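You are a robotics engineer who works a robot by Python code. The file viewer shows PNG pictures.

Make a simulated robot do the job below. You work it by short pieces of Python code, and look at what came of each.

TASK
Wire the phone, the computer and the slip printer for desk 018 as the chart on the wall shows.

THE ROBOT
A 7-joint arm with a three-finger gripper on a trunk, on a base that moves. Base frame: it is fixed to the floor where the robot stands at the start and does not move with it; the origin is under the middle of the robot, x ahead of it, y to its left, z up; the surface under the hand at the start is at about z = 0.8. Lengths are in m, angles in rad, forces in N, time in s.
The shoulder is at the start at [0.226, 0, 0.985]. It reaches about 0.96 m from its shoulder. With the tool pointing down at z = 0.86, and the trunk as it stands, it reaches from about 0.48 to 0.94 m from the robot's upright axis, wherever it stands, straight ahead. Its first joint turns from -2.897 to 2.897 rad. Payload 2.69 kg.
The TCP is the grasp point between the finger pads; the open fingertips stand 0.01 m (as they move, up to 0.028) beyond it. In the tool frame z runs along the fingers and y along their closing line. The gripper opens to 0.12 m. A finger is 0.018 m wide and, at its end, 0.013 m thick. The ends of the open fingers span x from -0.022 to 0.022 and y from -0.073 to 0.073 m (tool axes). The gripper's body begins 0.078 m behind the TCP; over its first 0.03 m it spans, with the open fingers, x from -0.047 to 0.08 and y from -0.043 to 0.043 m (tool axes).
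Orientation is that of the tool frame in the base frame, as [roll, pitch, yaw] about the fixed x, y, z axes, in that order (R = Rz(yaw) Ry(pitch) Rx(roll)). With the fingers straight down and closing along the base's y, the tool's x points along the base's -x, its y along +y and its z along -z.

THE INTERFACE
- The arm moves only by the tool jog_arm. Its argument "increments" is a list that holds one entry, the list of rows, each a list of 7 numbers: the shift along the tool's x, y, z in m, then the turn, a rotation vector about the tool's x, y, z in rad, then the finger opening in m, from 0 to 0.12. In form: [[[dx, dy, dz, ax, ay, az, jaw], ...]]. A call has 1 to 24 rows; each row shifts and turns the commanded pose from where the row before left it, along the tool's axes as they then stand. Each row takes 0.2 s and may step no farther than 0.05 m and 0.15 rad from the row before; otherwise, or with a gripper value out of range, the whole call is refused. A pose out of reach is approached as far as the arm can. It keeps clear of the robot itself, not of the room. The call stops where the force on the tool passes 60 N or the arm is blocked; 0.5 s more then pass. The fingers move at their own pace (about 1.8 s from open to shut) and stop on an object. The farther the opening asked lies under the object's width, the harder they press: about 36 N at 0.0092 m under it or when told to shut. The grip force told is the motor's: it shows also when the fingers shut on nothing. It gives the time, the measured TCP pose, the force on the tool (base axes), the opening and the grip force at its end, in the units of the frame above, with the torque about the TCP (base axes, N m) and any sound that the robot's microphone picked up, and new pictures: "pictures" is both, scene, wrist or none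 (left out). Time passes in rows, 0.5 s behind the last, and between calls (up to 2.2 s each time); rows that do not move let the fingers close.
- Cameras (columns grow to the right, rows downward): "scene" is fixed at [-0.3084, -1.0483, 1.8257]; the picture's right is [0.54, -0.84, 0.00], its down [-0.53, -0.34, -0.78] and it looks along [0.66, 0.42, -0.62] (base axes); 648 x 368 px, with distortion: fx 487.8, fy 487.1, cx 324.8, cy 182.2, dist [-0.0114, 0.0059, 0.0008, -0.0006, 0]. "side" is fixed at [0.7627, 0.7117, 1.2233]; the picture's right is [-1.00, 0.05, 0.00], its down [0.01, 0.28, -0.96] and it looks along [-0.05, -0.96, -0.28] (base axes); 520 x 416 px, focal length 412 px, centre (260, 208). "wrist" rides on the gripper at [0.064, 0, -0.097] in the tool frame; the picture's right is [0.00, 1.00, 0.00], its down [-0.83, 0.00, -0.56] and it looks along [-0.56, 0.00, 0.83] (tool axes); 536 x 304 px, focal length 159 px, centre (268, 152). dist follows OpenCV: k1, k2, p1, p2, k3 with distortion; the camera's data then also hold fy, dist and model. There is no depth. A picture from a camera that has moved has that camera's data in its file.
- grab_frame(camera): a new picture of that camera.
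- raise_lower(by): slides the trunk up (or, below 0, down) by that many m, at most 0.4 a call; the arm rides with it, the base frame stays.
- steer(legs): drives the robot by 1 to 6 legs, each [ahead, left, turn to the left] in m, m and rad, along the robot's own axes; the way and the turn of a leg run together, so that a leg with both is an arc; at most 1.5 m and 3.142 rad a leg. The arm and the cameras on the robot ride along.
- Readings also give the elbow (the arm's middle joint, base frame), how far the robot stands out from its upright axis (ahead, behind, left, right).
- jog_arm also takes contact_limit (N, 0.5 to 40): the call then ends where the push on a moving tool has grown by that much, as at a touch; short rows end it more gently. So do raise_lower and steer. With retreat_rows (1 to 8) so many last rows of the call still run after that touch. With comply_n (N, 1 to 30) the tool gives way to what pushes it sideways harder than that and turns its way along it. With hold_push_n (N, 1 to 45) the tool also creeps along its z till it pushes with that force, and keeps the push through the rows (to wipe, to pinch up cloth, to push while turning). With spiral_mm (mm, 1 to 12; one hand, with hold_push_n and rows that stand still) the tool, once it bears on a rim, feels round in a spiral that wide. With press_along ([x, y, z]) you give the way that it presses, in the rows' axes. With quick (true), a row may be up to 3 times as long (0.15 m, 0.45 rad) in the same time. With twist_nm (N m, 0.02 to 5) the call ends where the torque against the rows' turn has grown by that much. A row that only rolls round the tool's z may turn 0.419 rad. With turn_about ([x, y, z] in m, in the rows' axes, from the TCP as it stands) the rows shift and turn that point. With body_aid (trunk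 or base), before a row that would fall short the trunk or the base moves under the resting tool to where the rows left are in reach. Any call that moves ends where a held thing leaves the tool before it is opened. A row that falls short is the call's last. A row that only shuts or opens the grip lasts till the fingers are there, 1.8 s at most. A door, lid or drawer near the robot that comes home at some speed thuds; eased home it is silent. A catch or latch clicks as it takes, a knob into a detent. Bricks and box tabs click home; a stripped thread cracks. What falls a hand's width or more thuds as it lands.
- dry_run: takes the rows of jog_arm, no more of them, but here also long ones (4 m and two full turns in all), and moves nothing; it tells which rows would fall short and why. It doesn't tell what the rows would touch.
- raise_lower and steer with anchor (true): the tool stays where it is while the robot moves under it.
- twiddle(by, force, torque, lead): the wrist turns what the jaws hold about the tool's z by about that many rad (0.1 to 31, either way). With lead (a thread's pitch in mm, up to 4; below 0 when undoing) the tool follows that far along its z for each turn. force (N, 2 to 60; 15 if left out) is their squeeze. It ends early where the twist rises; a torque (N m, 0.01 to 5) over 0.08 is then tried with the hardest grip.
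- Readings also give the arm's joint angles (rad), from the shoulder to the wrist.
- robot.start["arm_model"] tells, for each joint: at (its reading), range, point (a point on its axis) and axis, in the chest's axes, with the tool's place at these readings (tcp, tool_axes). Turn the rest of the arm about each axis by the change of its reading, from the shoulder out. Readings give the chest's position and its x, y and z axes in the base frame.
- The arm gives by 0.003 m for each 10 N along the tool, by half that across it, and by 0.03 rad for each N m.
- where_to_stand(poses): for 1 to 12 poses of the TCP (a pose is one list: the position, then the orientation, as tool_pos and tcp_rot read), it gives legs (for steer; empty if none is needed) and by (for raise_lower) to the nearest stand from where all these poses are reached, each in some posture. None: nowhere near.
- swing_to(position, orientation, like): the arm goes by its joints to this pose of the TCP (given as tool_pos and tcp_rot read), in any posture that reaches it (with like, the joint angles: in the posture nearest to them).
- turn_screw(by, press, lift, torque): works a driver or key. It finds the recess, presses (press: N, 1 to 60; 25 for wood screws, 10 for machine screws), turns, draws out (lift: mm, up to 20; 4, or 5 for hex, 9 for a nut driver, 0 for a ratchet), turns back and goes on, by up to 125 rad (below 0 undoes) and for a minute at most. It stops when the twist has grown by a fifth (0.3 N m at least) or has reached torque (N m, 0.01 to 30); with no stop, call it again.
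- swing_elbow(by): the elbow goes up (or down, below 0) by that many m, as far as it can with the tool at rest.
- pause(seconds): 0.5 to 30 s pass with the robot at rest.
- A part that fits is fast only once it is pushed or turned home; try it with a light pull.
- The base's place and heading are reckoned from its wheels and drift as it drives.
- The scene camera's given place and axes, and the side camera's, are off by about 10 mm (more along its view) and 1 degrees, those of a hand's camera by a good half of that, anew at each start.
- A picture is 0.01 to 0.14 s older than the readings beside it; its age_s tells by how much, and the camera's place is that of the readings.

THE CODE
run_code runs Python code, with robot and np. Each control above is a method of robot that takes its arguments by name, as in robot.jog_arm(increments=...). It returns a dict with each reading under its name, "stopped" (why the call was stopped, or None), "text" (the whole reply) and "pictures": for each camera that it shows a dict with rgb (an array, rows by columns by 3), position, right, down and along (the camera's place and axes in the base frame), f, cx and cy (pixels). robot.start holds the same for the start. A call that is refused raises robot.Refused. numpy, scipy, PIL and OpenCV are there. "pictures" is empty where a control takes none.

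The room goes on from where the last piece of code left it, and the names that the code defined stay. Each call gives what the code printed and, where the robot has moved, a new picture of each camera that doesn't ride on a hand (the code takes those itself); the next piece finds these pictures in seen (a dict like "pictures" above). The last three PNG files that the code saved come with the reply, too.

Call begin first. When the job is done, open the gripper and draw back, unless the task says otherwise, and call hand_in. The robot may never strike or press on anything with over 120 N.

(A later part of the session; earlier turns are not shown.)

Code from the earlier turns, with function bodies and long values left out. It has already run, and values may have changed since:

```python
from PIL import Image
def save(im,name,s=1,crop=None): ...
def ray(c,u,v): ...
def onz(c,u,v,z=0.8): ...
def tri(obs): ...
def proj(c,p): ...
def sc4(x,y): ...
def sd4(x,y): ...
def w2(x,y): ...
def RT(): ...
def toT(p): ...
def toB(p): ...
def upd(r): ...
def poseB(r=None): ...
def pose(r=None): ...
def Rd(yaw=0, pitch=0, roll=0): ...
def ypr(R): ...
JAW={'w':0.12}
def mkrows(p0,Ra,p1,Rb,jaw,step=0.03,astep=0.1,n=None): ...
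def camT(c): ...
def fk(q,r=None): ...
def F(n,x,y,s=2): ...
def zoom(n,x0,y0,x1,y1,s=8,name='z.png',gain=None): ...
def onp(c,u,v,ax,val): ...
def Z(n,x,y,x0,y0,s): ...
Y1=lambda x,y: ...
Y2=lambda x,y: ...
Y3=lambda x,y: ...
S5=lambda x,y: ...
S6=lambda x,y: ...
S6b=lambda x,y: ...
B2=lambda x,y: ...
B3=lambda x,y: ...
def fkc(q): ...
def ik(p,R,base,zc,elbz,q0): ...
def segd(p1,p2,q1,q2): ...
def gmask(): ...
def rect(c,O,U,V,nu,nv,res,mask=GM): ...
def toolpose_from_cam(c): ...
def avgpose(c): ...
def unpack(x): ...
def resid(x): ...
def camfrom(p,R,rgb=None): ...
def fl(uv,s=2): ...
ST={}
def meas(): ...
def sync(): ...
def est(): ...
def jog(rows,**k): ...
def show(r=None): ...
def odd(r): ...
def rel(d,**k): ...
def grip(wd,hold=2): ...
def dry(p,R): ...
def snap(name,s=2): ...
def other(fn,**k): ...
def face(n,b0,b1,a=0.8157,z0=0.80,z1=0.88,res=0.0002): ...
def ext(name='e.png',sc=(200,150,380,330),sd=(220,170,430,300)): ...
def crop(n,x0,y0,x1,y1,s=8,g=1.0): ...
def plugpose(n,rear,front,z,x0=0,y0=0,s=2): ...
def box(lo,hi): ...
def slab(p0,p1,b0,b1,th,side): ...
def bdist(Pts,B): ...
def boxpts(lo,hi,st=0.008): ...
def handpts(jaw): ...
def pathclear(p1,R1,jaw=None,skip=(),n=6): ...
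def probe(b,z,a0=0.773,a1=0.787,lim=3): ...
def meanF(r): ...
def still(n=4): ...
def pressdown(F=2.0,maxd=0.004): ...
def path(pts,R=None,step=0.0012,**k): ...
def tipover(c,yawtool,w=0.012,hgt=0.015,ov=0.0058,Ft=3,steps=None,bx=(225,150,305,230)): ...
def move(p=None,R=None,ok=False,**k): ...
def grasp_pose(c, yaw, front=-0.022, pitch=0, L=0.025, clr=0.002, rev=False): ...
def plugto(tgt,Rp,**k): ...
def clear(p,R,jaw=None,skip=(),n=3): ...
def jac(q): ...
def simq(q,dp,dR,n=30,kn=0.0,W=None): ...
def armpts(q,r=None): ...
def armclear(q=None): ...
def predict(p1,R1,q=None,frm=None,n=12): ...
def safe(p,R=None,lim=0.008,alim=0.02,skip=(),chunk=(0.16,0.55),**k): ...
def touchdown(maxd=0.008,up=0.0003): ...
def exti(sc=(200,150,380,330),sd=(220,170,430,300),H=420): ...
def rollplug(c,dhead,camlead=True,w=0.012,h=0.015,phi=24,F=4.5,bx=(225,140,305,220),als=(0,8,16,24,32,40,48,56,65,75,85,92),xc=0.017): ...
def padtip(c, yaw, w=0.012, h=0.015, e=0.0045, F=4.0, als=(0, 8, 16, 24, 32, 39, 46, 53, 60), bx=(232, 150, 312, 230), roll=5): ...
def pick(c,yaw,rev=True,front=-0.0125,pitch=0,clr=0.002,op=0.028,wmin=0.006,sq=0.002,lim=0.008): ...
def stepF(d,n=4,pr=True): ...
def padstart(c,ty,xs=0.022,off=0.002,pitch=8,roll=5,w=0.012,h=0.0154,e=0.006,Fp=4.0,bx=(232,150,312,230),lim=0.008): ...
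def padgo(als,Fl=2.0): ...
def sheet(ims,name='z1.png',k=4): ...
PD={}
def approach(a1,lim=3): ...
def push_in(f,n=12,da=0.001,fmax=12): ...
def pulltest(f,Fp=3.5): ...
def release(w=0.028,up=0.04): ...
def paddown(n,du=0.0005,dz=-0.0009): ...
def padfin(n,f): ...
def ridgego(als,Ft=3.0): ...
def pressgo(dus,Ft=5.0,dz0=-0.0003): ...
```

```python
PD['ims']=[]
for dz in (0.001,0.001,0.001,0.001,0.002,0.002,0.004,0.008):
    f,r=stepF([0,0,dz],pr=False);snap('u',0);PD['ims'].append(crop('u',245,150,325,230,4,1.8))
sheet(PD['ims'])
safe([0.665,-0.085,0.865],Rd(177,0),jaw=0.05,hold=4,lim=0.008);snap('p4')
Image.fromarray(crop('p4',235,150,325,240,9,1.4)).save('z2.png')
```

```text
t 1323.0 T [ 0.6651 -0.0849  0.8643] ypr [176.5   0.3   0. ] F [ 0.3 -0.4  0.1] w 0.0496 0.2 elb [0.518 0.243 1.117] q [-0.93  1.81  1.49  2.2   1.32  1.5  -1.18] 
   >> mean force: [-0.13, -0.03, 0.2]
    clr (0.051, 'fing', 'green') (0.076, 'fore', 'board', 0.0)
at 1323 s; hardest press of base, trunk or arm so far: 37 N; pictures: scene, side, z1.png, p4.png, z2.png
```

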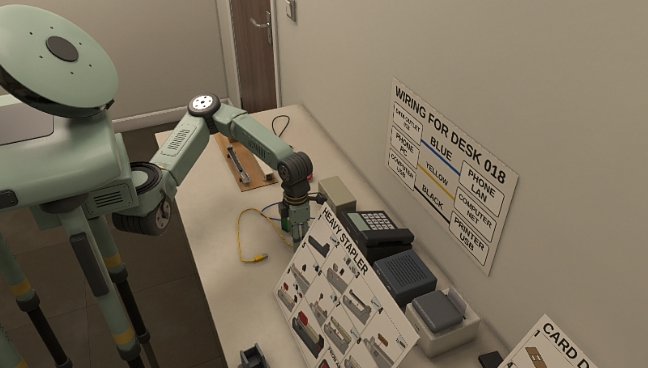

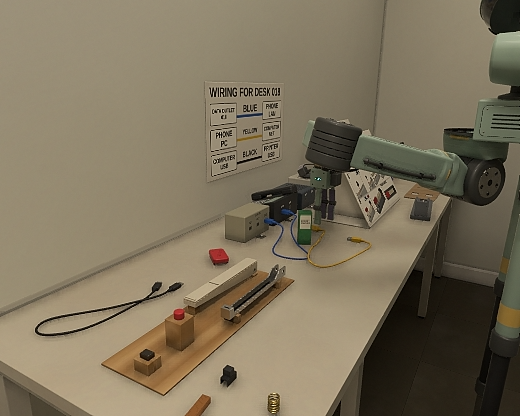

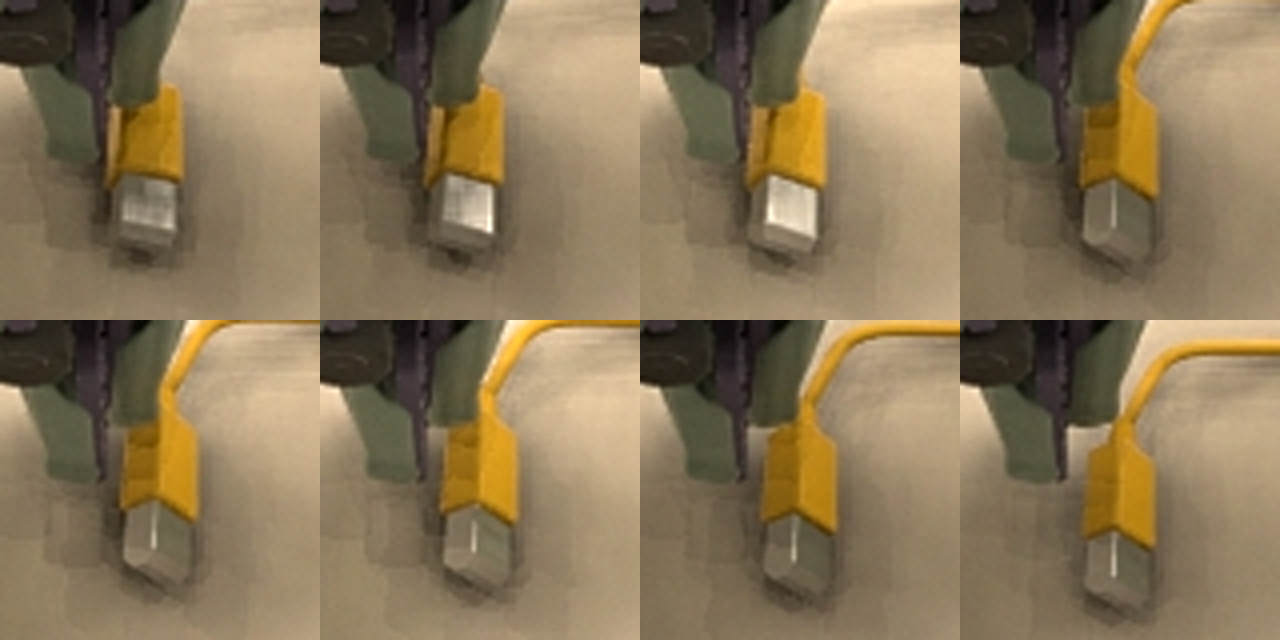

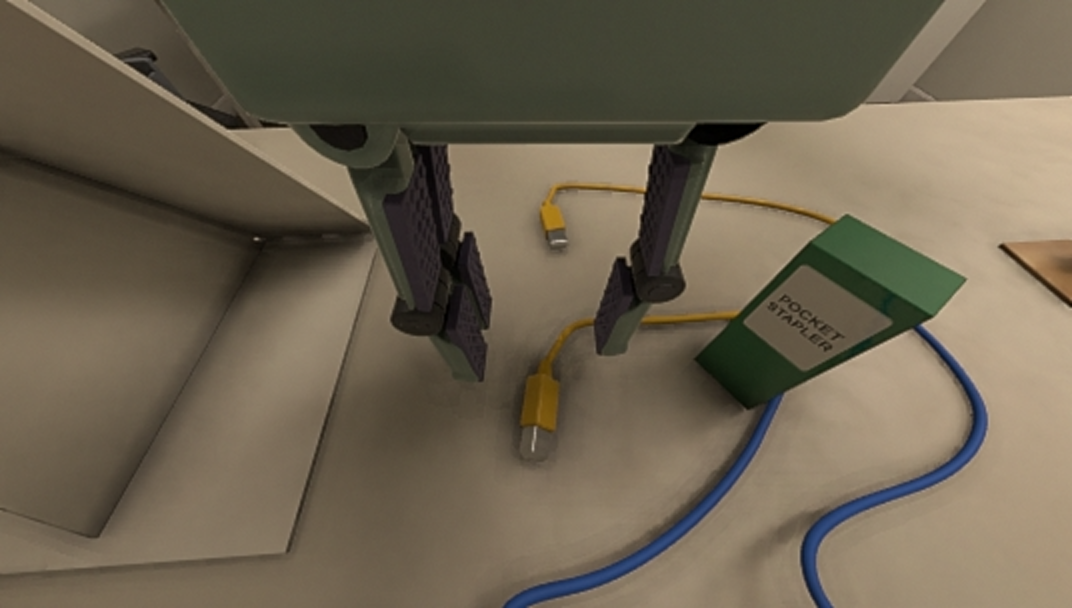

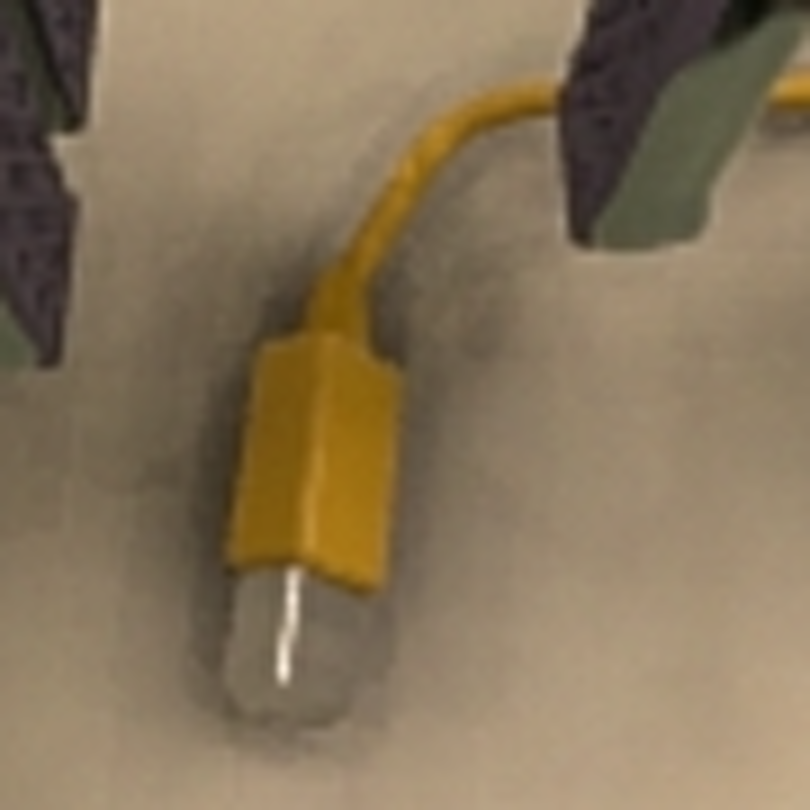

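```python
cA,yA=plugpose('p4',[(325,335)],[(300,565)],0.819,235,150,9)
p,R=pick(cA,yA,rev=True,op=0.034,sq=0.013,clr=0.0015)
W=(((0.675,-0.075,0.845),150),((0.645,-0.062,0.853),120),((0.625,-0.062,0.857),90),((0.61,-0.075,0.857),55),((0.60,-0.10,0.85),25),((0.595,-0.12,0.84),5),((0.595,-0.125,0.833),0))
for q,ty in W: print(q,ty,clear(np.array(q),Rd(ty,0),n=2))
```

```text
rear [ 0.676  -0.0849  0.819 ] front [ 0.7005 -0.089   0.819 ] len 0.0249 yaw -9.5 widths 0.0 0.0
t 1325.6 T [ 0.6882 -0.0873  0.8291] ypr [170.6  -0.2   0.2] F [-0.1 -0.8 -0.1] w 0.0225 0.0 elb [0.538 0.237 1.091] q [-0.89  1.74  1.57  2.14  1.43  1.48 -1.06] 
   >> mean force: [0.1, 0.06, 0.25]
t 1326.8 T [ 0.6882 -0.0873  0.829 ] ypr [170.6  -0.2   0.2] F [ 0.1 -0.3 -1.1] w 0.019 17.4 elb [0.538 0.237 1.091] q [-0.89  1.74  1.57  2.14  1.43  1.48 -1.06] 
   >> mean force: [-0.05, -0.16, 0.11]
(0.675, -0.075, 0.845) 150 [(0.035, 'body', 'green'), (0.045, 'side', 'green')]
(0.645, -0.062, 0.853) 120 [(0.036, 'body', 'green'), (0.044, 'cam', 'board')]
(0.625, -0.062, 0.857) 90 [(0.04, 'cam', 'board'), (0.05, 'body', 'green')]
(0.61, -0.075, 0.857) 55 [(0.062, 'side', 'green'), (0.065, 'cam', 'board')]
(0.6, -0.1, 0.85) 25 [(0.051, 'body', 'board'), (0.066, 'wrist', 'board')]
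(0.595, -0.12, 0.84) 5 [(0.033, 'body', 'board'), (0.036, 'wrist', 'board')]
(0.595, -0.125, 0.833) 0 [(0.026, 'body', 'board'), (0.028, 'wrist', 'board')]
at 1327 s; hardest press of base, trunk or arm so far: 37 N; pictures: scene, side, g.png
```

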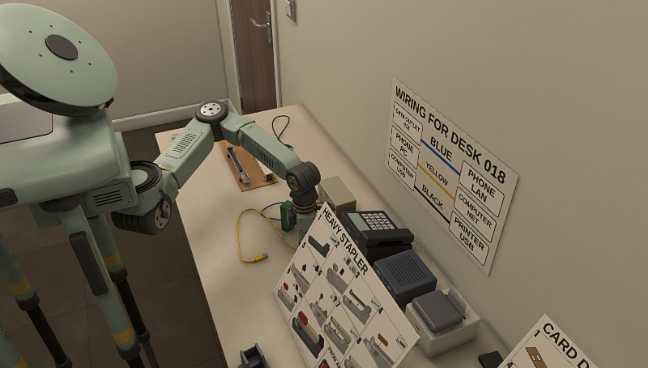

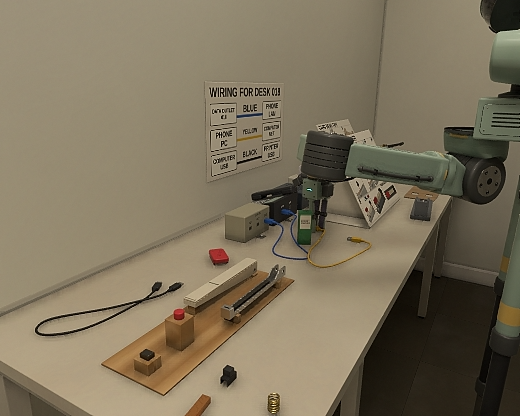

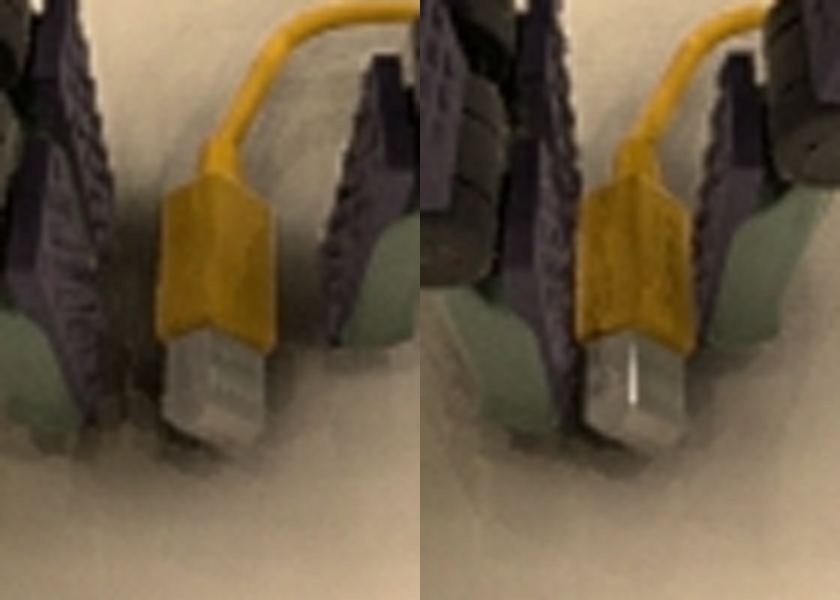

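```python
rel([0,0,0.004],quiet=True)
ims=[]
for q,ty in W:
    safe(q,Rd(ty,0),step=0.01,lim=0.012,quiet=True);snap('u',0);ims.append(crop('u',160,90,380,260,2,1.4))
move([0.595,-0.125,0.8295],step=0.003,hold=3);snap('p5');sheet(ims)
```

```text
t 1338.5 T [ 0.5956 -0.1236  0.8288] ypr [ 0.3 -0.1  0.2] F [-0.6 -0.7  0.6] w 0.019 18.0 elb [0.549 0.232 1.033] q [-0.85  1.58  1.44  2.4   1.47  1.65  1.6 ] 
   >> mean force: [0.18, -0.26, 0.04]
at 1339 s; hardest press of base, trunk or arm so far: 37 N; pictures: scene, side, p5.png, z1.png
```

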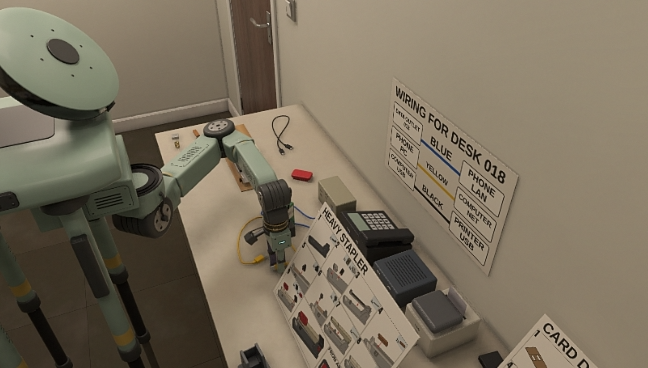

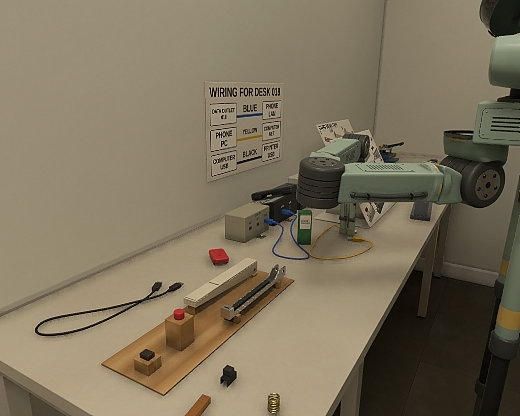

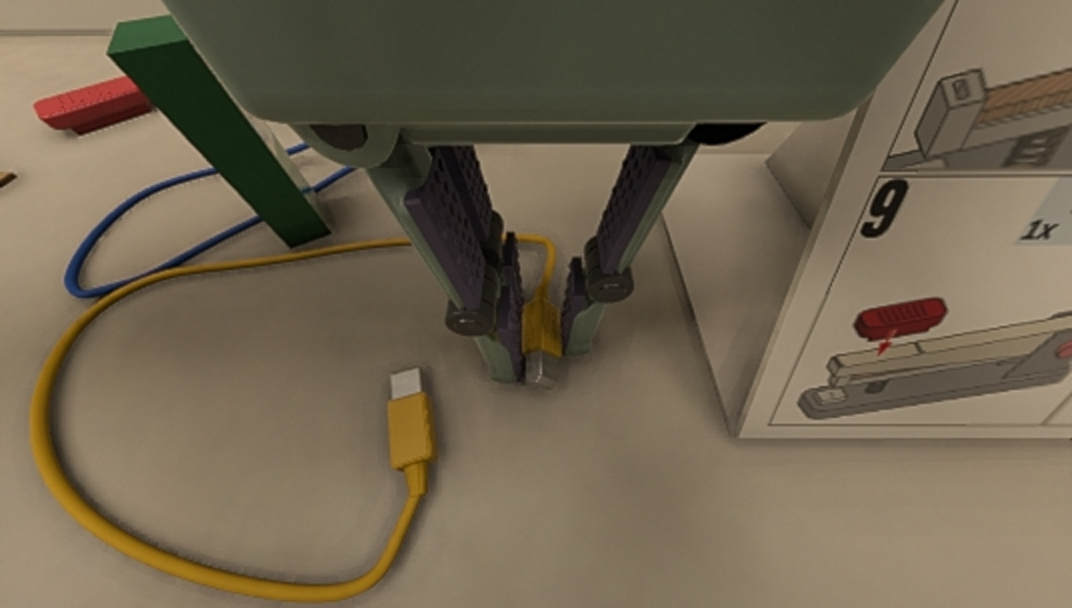

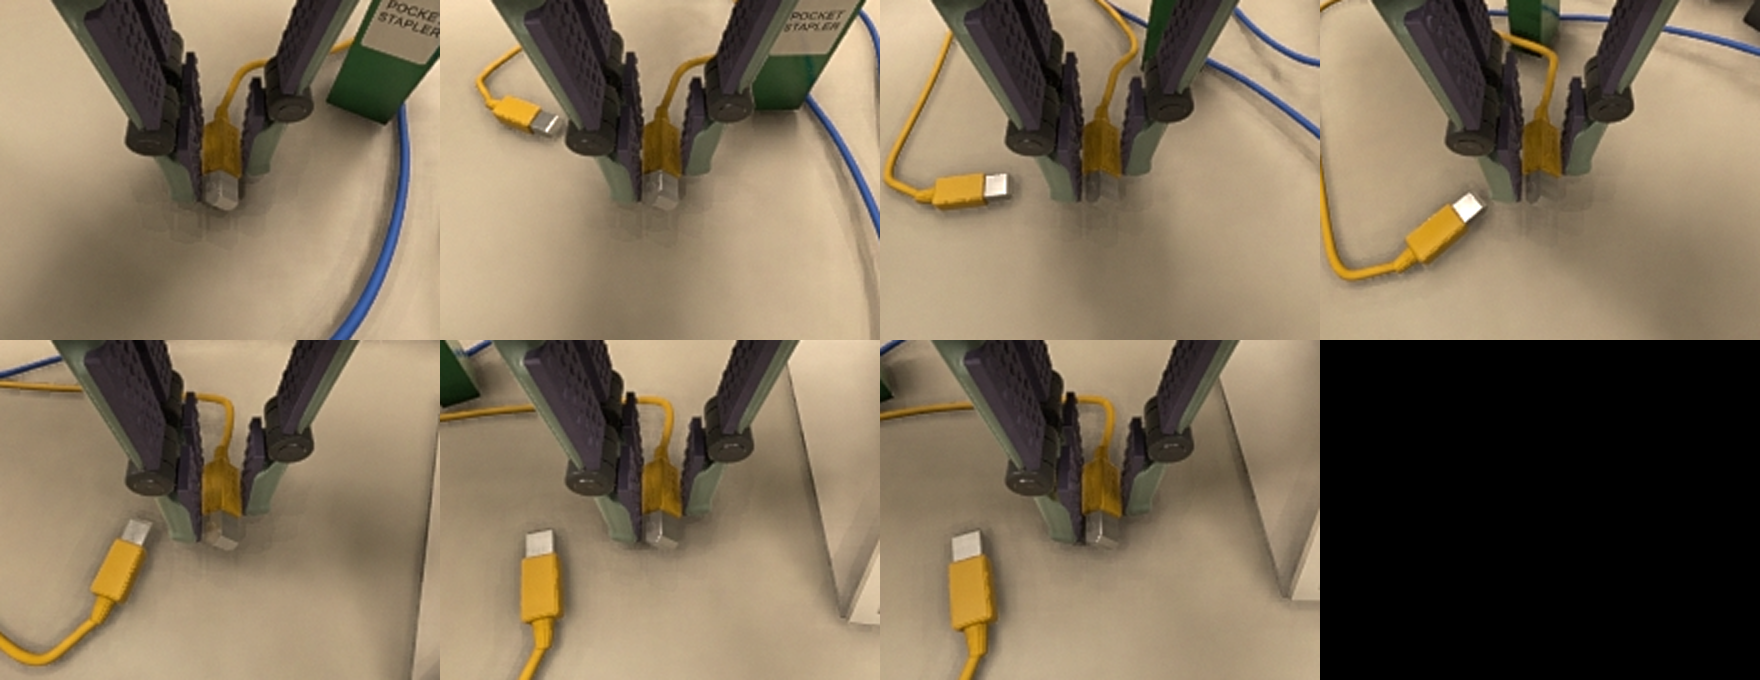

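```python
other(robot.pause,seconds=8)
ims=[]
for w in (0.019,0.023,0.027,0.032,0.038):
    JAW['w']=w;jog([[0,0,0,0,0,0,w]]*4);snap('u',0);ims.append(crop('u',225,110,325,220,4,1.6))
for dz in (0.008,0.008,0.012):
    rel([0,0,dz],step=0.004,quiet=True);snap('u',0);ims.append(crop('u',225,110,325,220,4,1.6))
sheet(ims);snap('p6')
```

```text
t 1346.5 T [ 0.5957 -0.1235  0.8288] ypr [ 0.3 -0.1  0.2] F [ 0.7 -0.4  0.8] w 0.019 17.4 elb [0.549 0.232 1.033] q [-0.85  1.58  1.44  2.4   1.47  1.65  1.6 ] 
   >> mean force: [0.02, -0.05, -0.17]
at 1355 s; hardest press of base, trunk or arm so far: 37 N; pictures: scene, side, z1.png, p6.png
```

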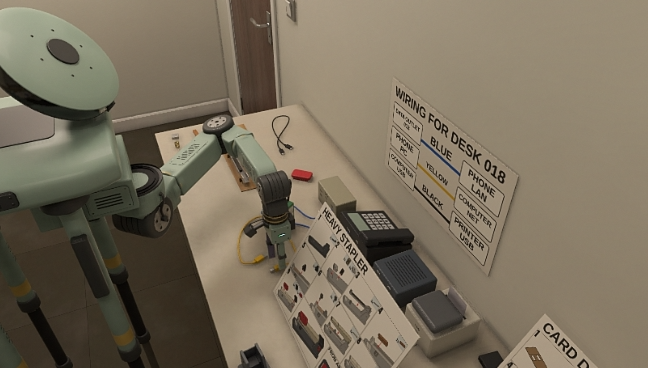

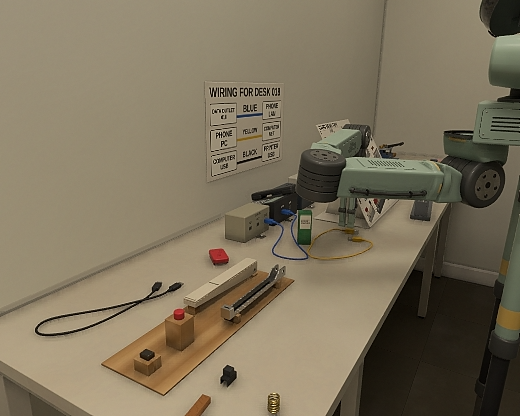

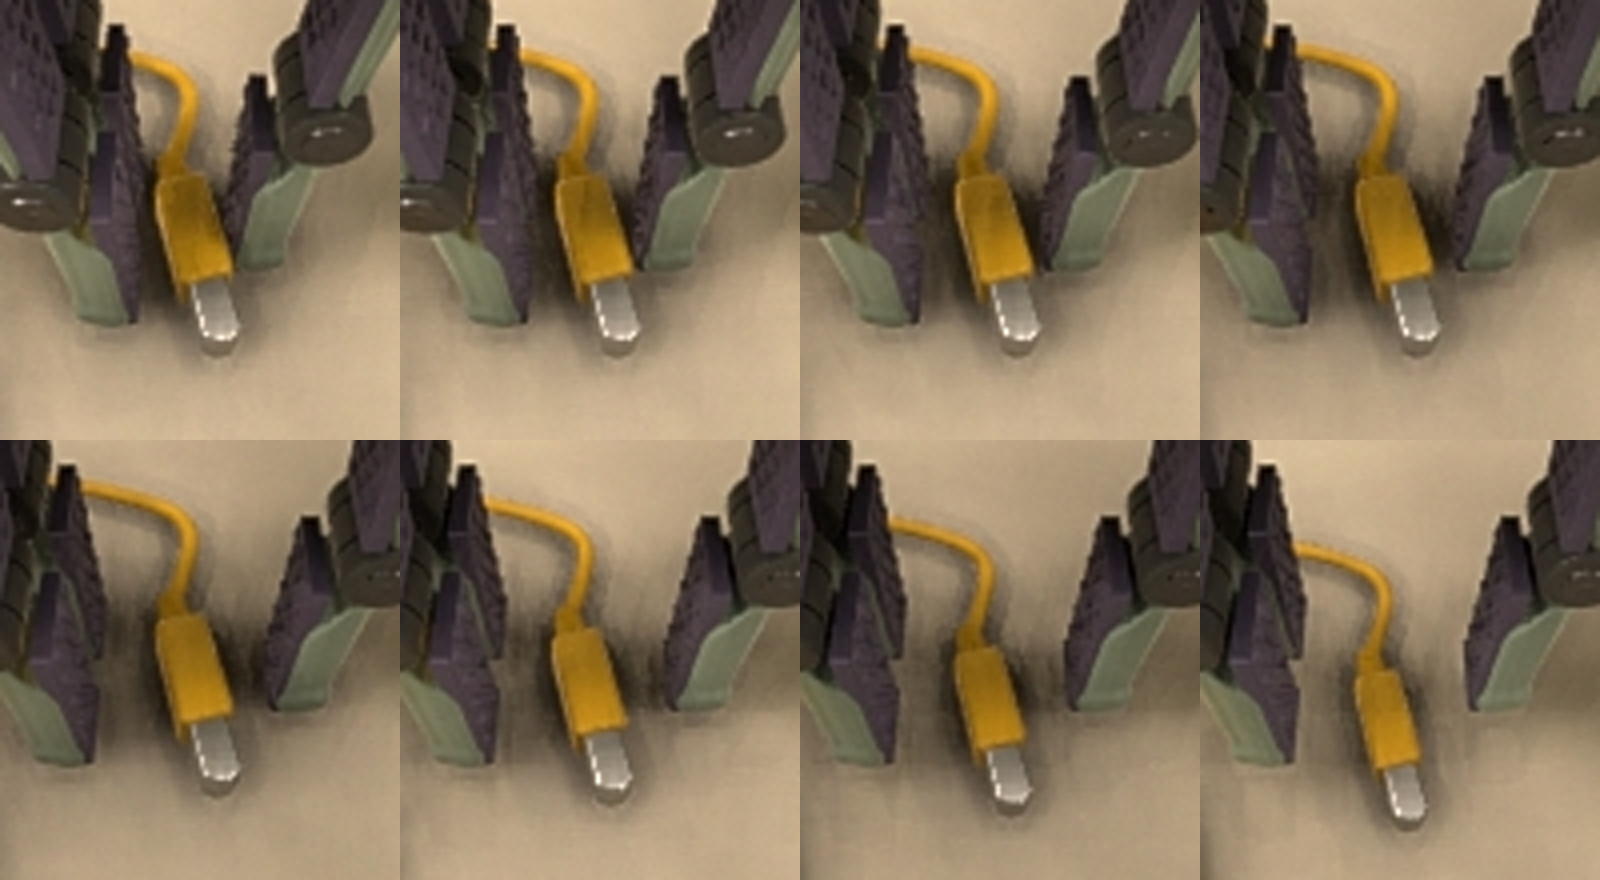

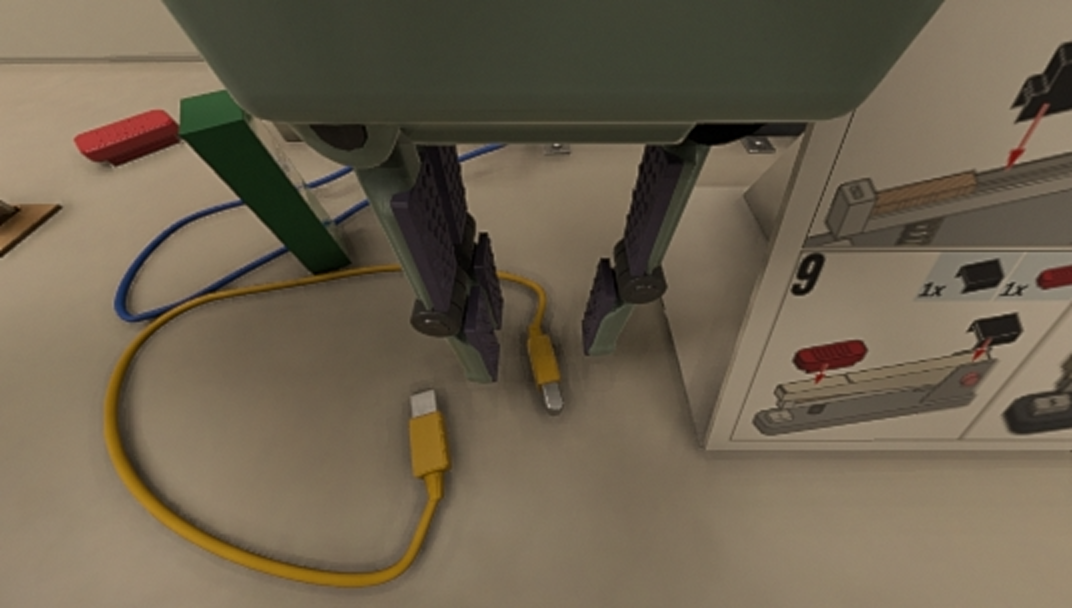

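```python
safe([0.60,-0.122,0.865],Rd(12,0),jaw=0.04,hold=4,lim=0.012);snap('p7',0)
Image.fromarray(crop('p7',235,135,315,225,10,1.4)).save('z2.png')
```

```text
t 1356.3 T [ 0.6008 -0.1221  0.8644] ypr [11.6 -0.1 -0.1] F [ 0.6 -0.1 -0.8] w 0.0401 0.1 elb [0.548 0.232 1.06 ] q [-0.85  1.64  1.35  2.37  1.36  1.67  1.42] 
   >> mean force: [-0.25, 0.06, -0.05]
    clr (0.028, 'body', 'board') (0.084, 'fore', 'board', 0.0)
at 1356 s; hardest press of base, trunk or arm so far: 37 N; pictures: scene, side, z2.png
```

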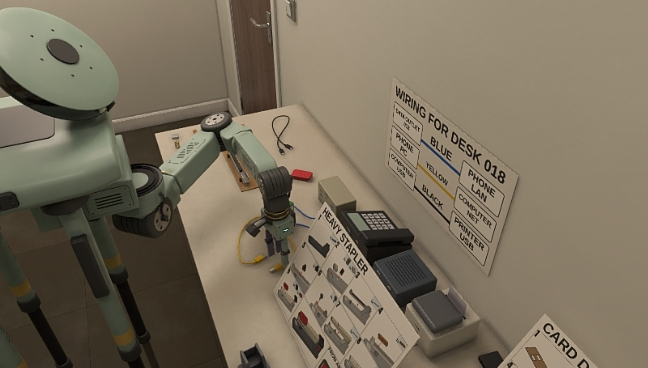

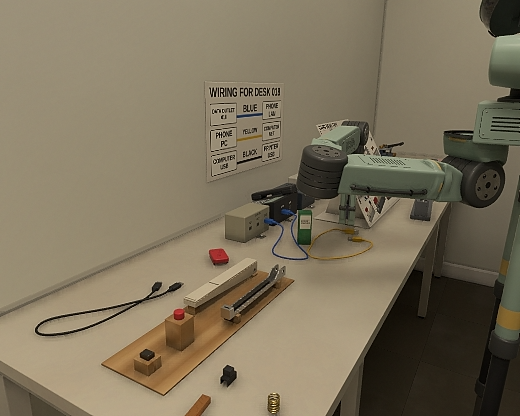

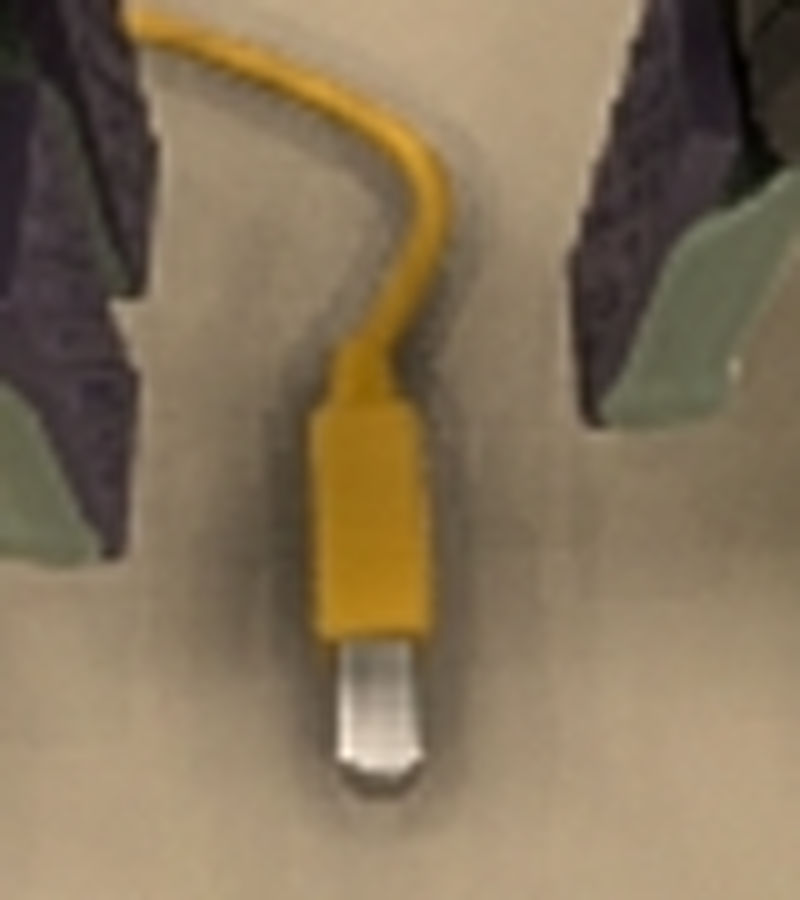

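```python
cA,yA=plugpose('p7',[(310,408),(420,404)],[(318,632),(435,628)],0.8154,235,135,10)
padstart(cA,yA+180,off=-0.0075,pitch=13,roll=3,e=0.007,Fp=3.5,bx=(222,115,312,215),lim=0.012)
padgo([8,16,24,32]);ridgego([39,46,53]);pressgo([0.0012]*4)
sheet(PD['ims'])
```

```text
rear [ 0.6041 -0.1226  0.8154] front [ 0.5804 -0.1286  0.8154] len 0.0244 yaw -165.8 widths 0.0119 0.0117
contact 9 [-0.0003 -0.0001 -0.0012] [-0.4253 -0.9257  2.85  ]
   8 -0.1 [-0.2 -1.1  4.3] [ 0.5988 -0.1237  0.8446]
   16 0.2 [-0.1 -1.   6.9] [ 0.5998 -0.1218  0.8453]
   24 0.6 [ 1.  -0.2  6. ] [ 0.5978 -0.1199  0.8448]
   32 0.4 [-0.2 -1.7  6.3] [ 0.5982 -0.1179  0.8451]
  r 39 0.7 [-0.8 -0.4  5.1] [ 0.5966 -0.1143  0.8466]
  r 46 0.3 [-0.5  0.1  2.8] [ 0.5976 -0.1125  0.8461]
  r 53 -0.5 [-1.5  0.5  5.4] [ 0.5962 -0.1083  0.8447]
  p 1.2 -0.2 [-0.2  0.4  3.1] [ 0.5963 -0.1086  0.8461]
  p 1.2 -0.8 [-0.9  1.5  5. ] [ 0.5963 -0.107   0.8452]
  p 1.2 -0.3 [-0.2  1.2  2.8] [ 0.5959 -0.1059  0.8442]
  p 1.2 -0.8 [-0.3 -0.1  0.1] [ 0.596  -0.1053  0.8431]
at 1382 s; hardest press of base, trunk or arm so far: 37 N; pictures: scene, side, z1.png
```

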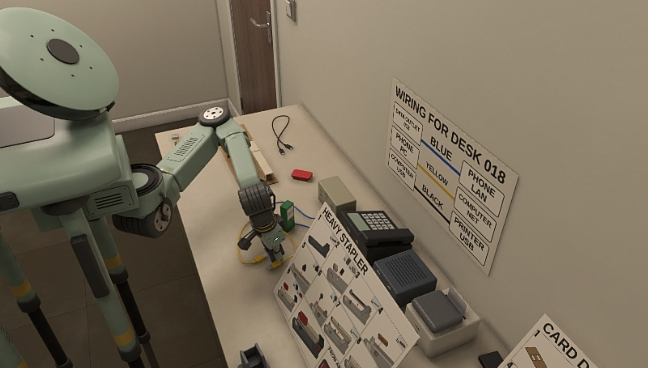

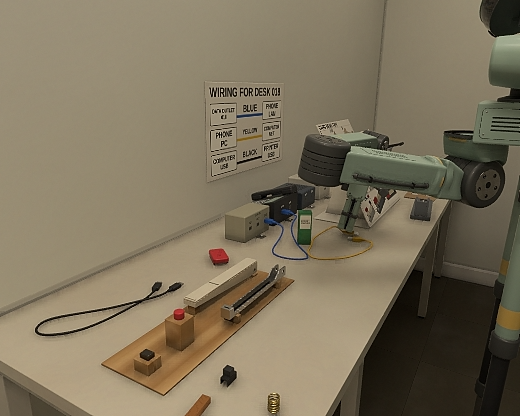

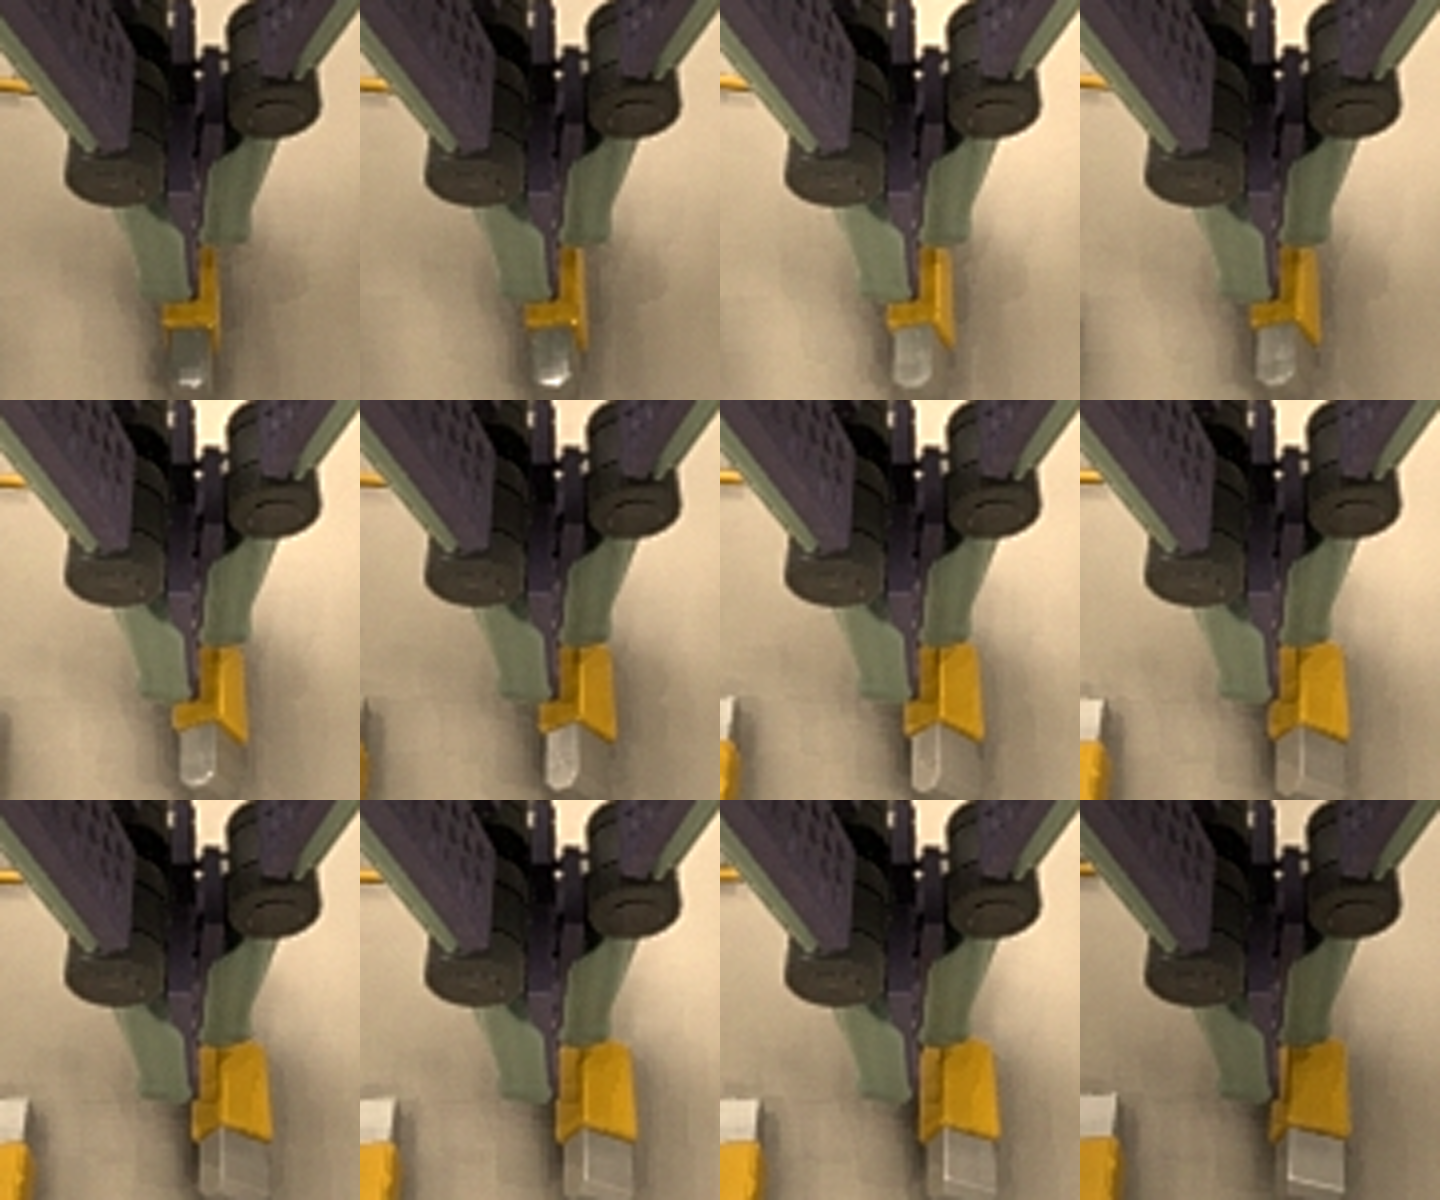

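```python
PD['ims']=[];pressgo([0.0008,0.0006,0.0005,0.0003,0],Ft=3.0,dz0=-0.0001)
other(robot.pause,seconds=8)
for dz in (0.0008,0.0008,0.0008,0.0008,0.0008):
    f,r=stepF([0,0,dz]);snap('u',0);PD['ims'].append(crop('u',*PD['bx'],4,1.8))
sheet(PD['ims'],k=5)
```

```text
p 0.8 -0.8 [-0.2 -0.3  0.3] [ 0.5956 -0.1046  0.843 ]
  p 0.6 -0.8 [-0.1  0.5  0.6] [ 0.5956 -0.1042  0.8414]
  p 0.5 -0.7 [0.2 0.6 0.6] [ 0.5964 -0.103   0.8403]
  p 0.3 -0.7 [0.1 0.4 0.2] [ 0.5944 -0.1037  0.8399]
  p 0 -0.8 [0.5 0.4 2.1] [ 0.5944 -0.1036  0.8396]
t 1397.0 T [ 0.5944 -0.1036  0.8396] ypr [14.1 13.1  2.7] F [0.7 0.  2. ] w 0.0 29.1 elb [0.545 0.234 1.078] q [-0.86  1.71  1.45  2.54  1.6   1.65  1.25] 
   >> mean force: [1.04, 0.18, 2.17]
   [0.     0.     0.0008] [ 0.5943 -0.1035  0.8397] [-0.3 -0.1  0.4] [] None
   [0.     0.     0.0008] [ 0.5949 -0.1028  0.8409] [-0.1 -0.2  0.4] [] None
   [0.     0.     0.0008] [ 0.5948 -0.1027  0.8423] [-0.   0.1  0.1] [] None
   [0.     0.     0.0008] [ 0.5948 -0.1027  0.8423] [0.3 0.1 0.4] [] None
   [0.     0.     0.0008] [ 0.5942 -0.1024  0.8436] [-0.4  0.4  1. ] [] None
at 1403 s; hardest press of base, trunk or arm so far: 37 N; pictures: scene, side, z1.png
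```

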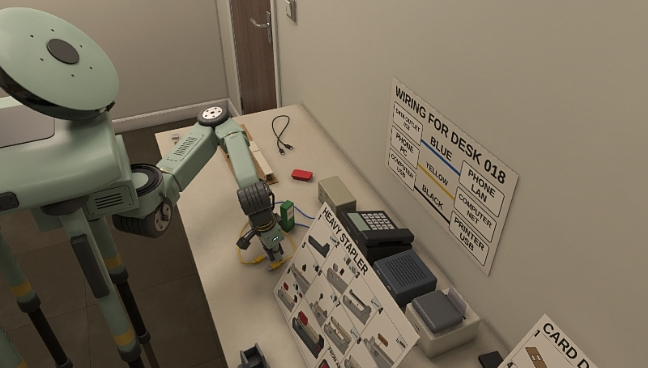

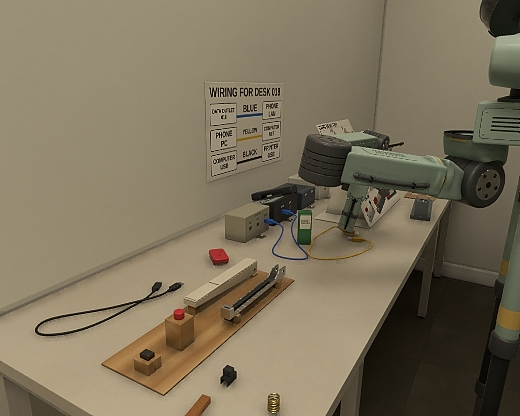

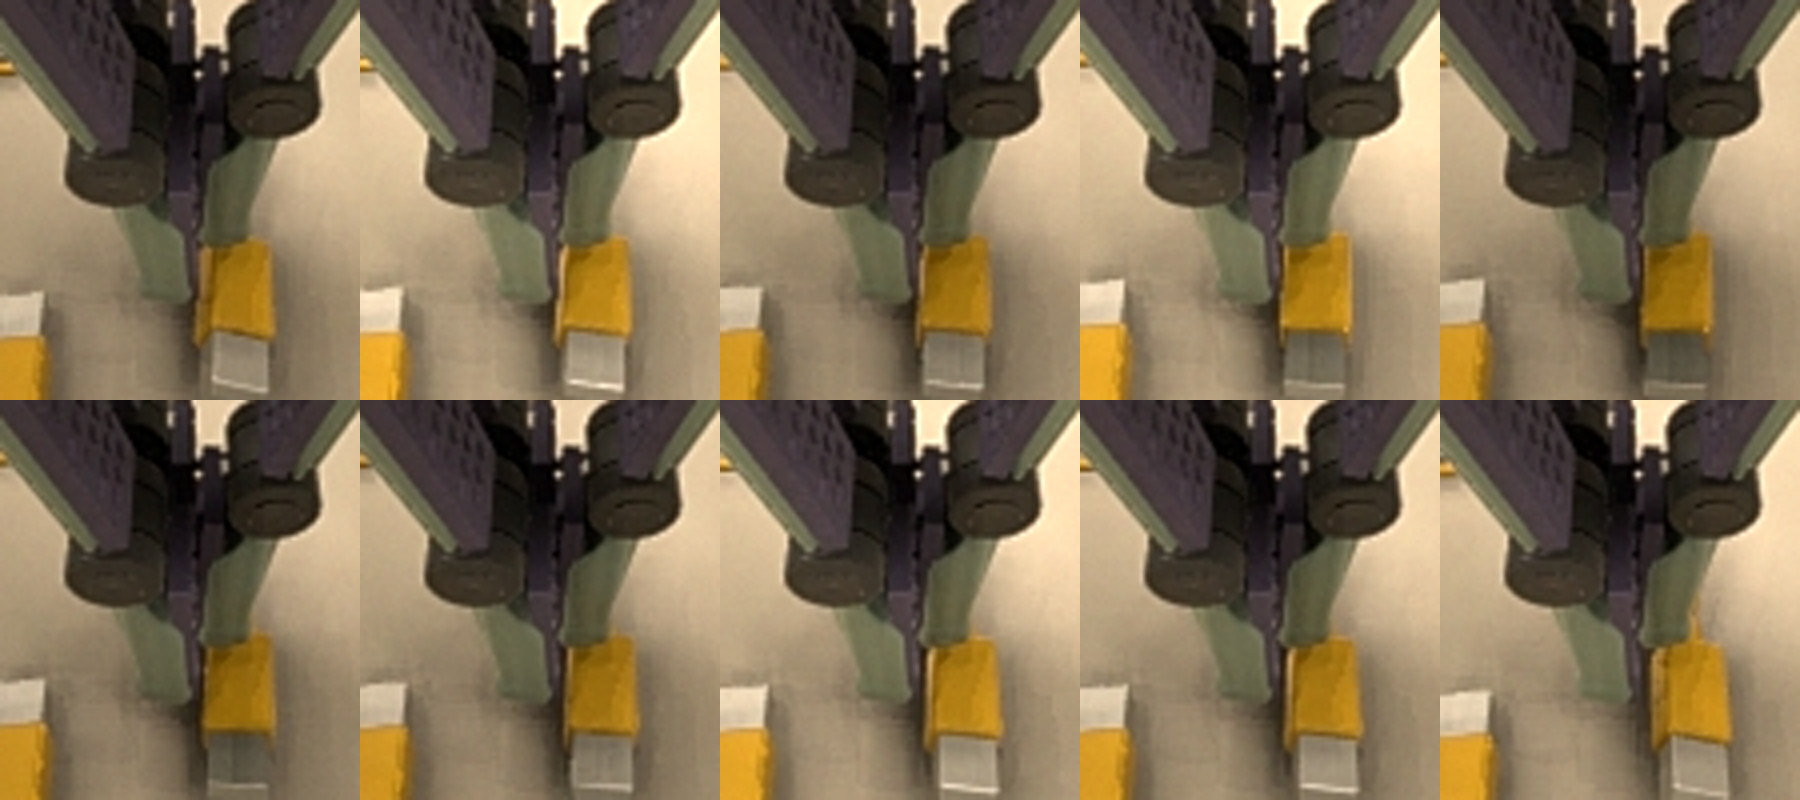

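```python
PD['ims']=[]
for dz in (0.0007,0.0007,0.0007,0.0007,0.001,0.002,0.004,0.008):
    f,r=stepF([0,0,dz],pr=False);snap('u',0);PD['ims'].append(crop('u',235,135,325,225,4,1.8))
sheet(PD['ims'])
safe([0.60,-0.112,0.865],Rd(14,0),jaw=0.04,hold=4,lim=0.012);snap('p8',0)
Image.fromarray(crop('p8',225,125,315,225,10,1.4)).save('z2.png')
```

```text
t 1412.8 T [ 0.6001 -0.1113  0.8649] ypr [14.1 -0.2  0.3] F [-0.7  0.7 -1. ] w 0.04 0.0 elb [0.541 0.241 1.063] q [-0.88  1.66  1.36  2.38  1.35  1.66  1.4 ] 
   >> mean force: [-0.06, -0.35, -0.1]
    clr (0.044, 'body', 'board') (0.088, 'fore', 'board', 0.0)
at 1413 s; hardest press of base, trunk or arm so far: 37 N; pictures: scene, side, z1.png, z2.png
```

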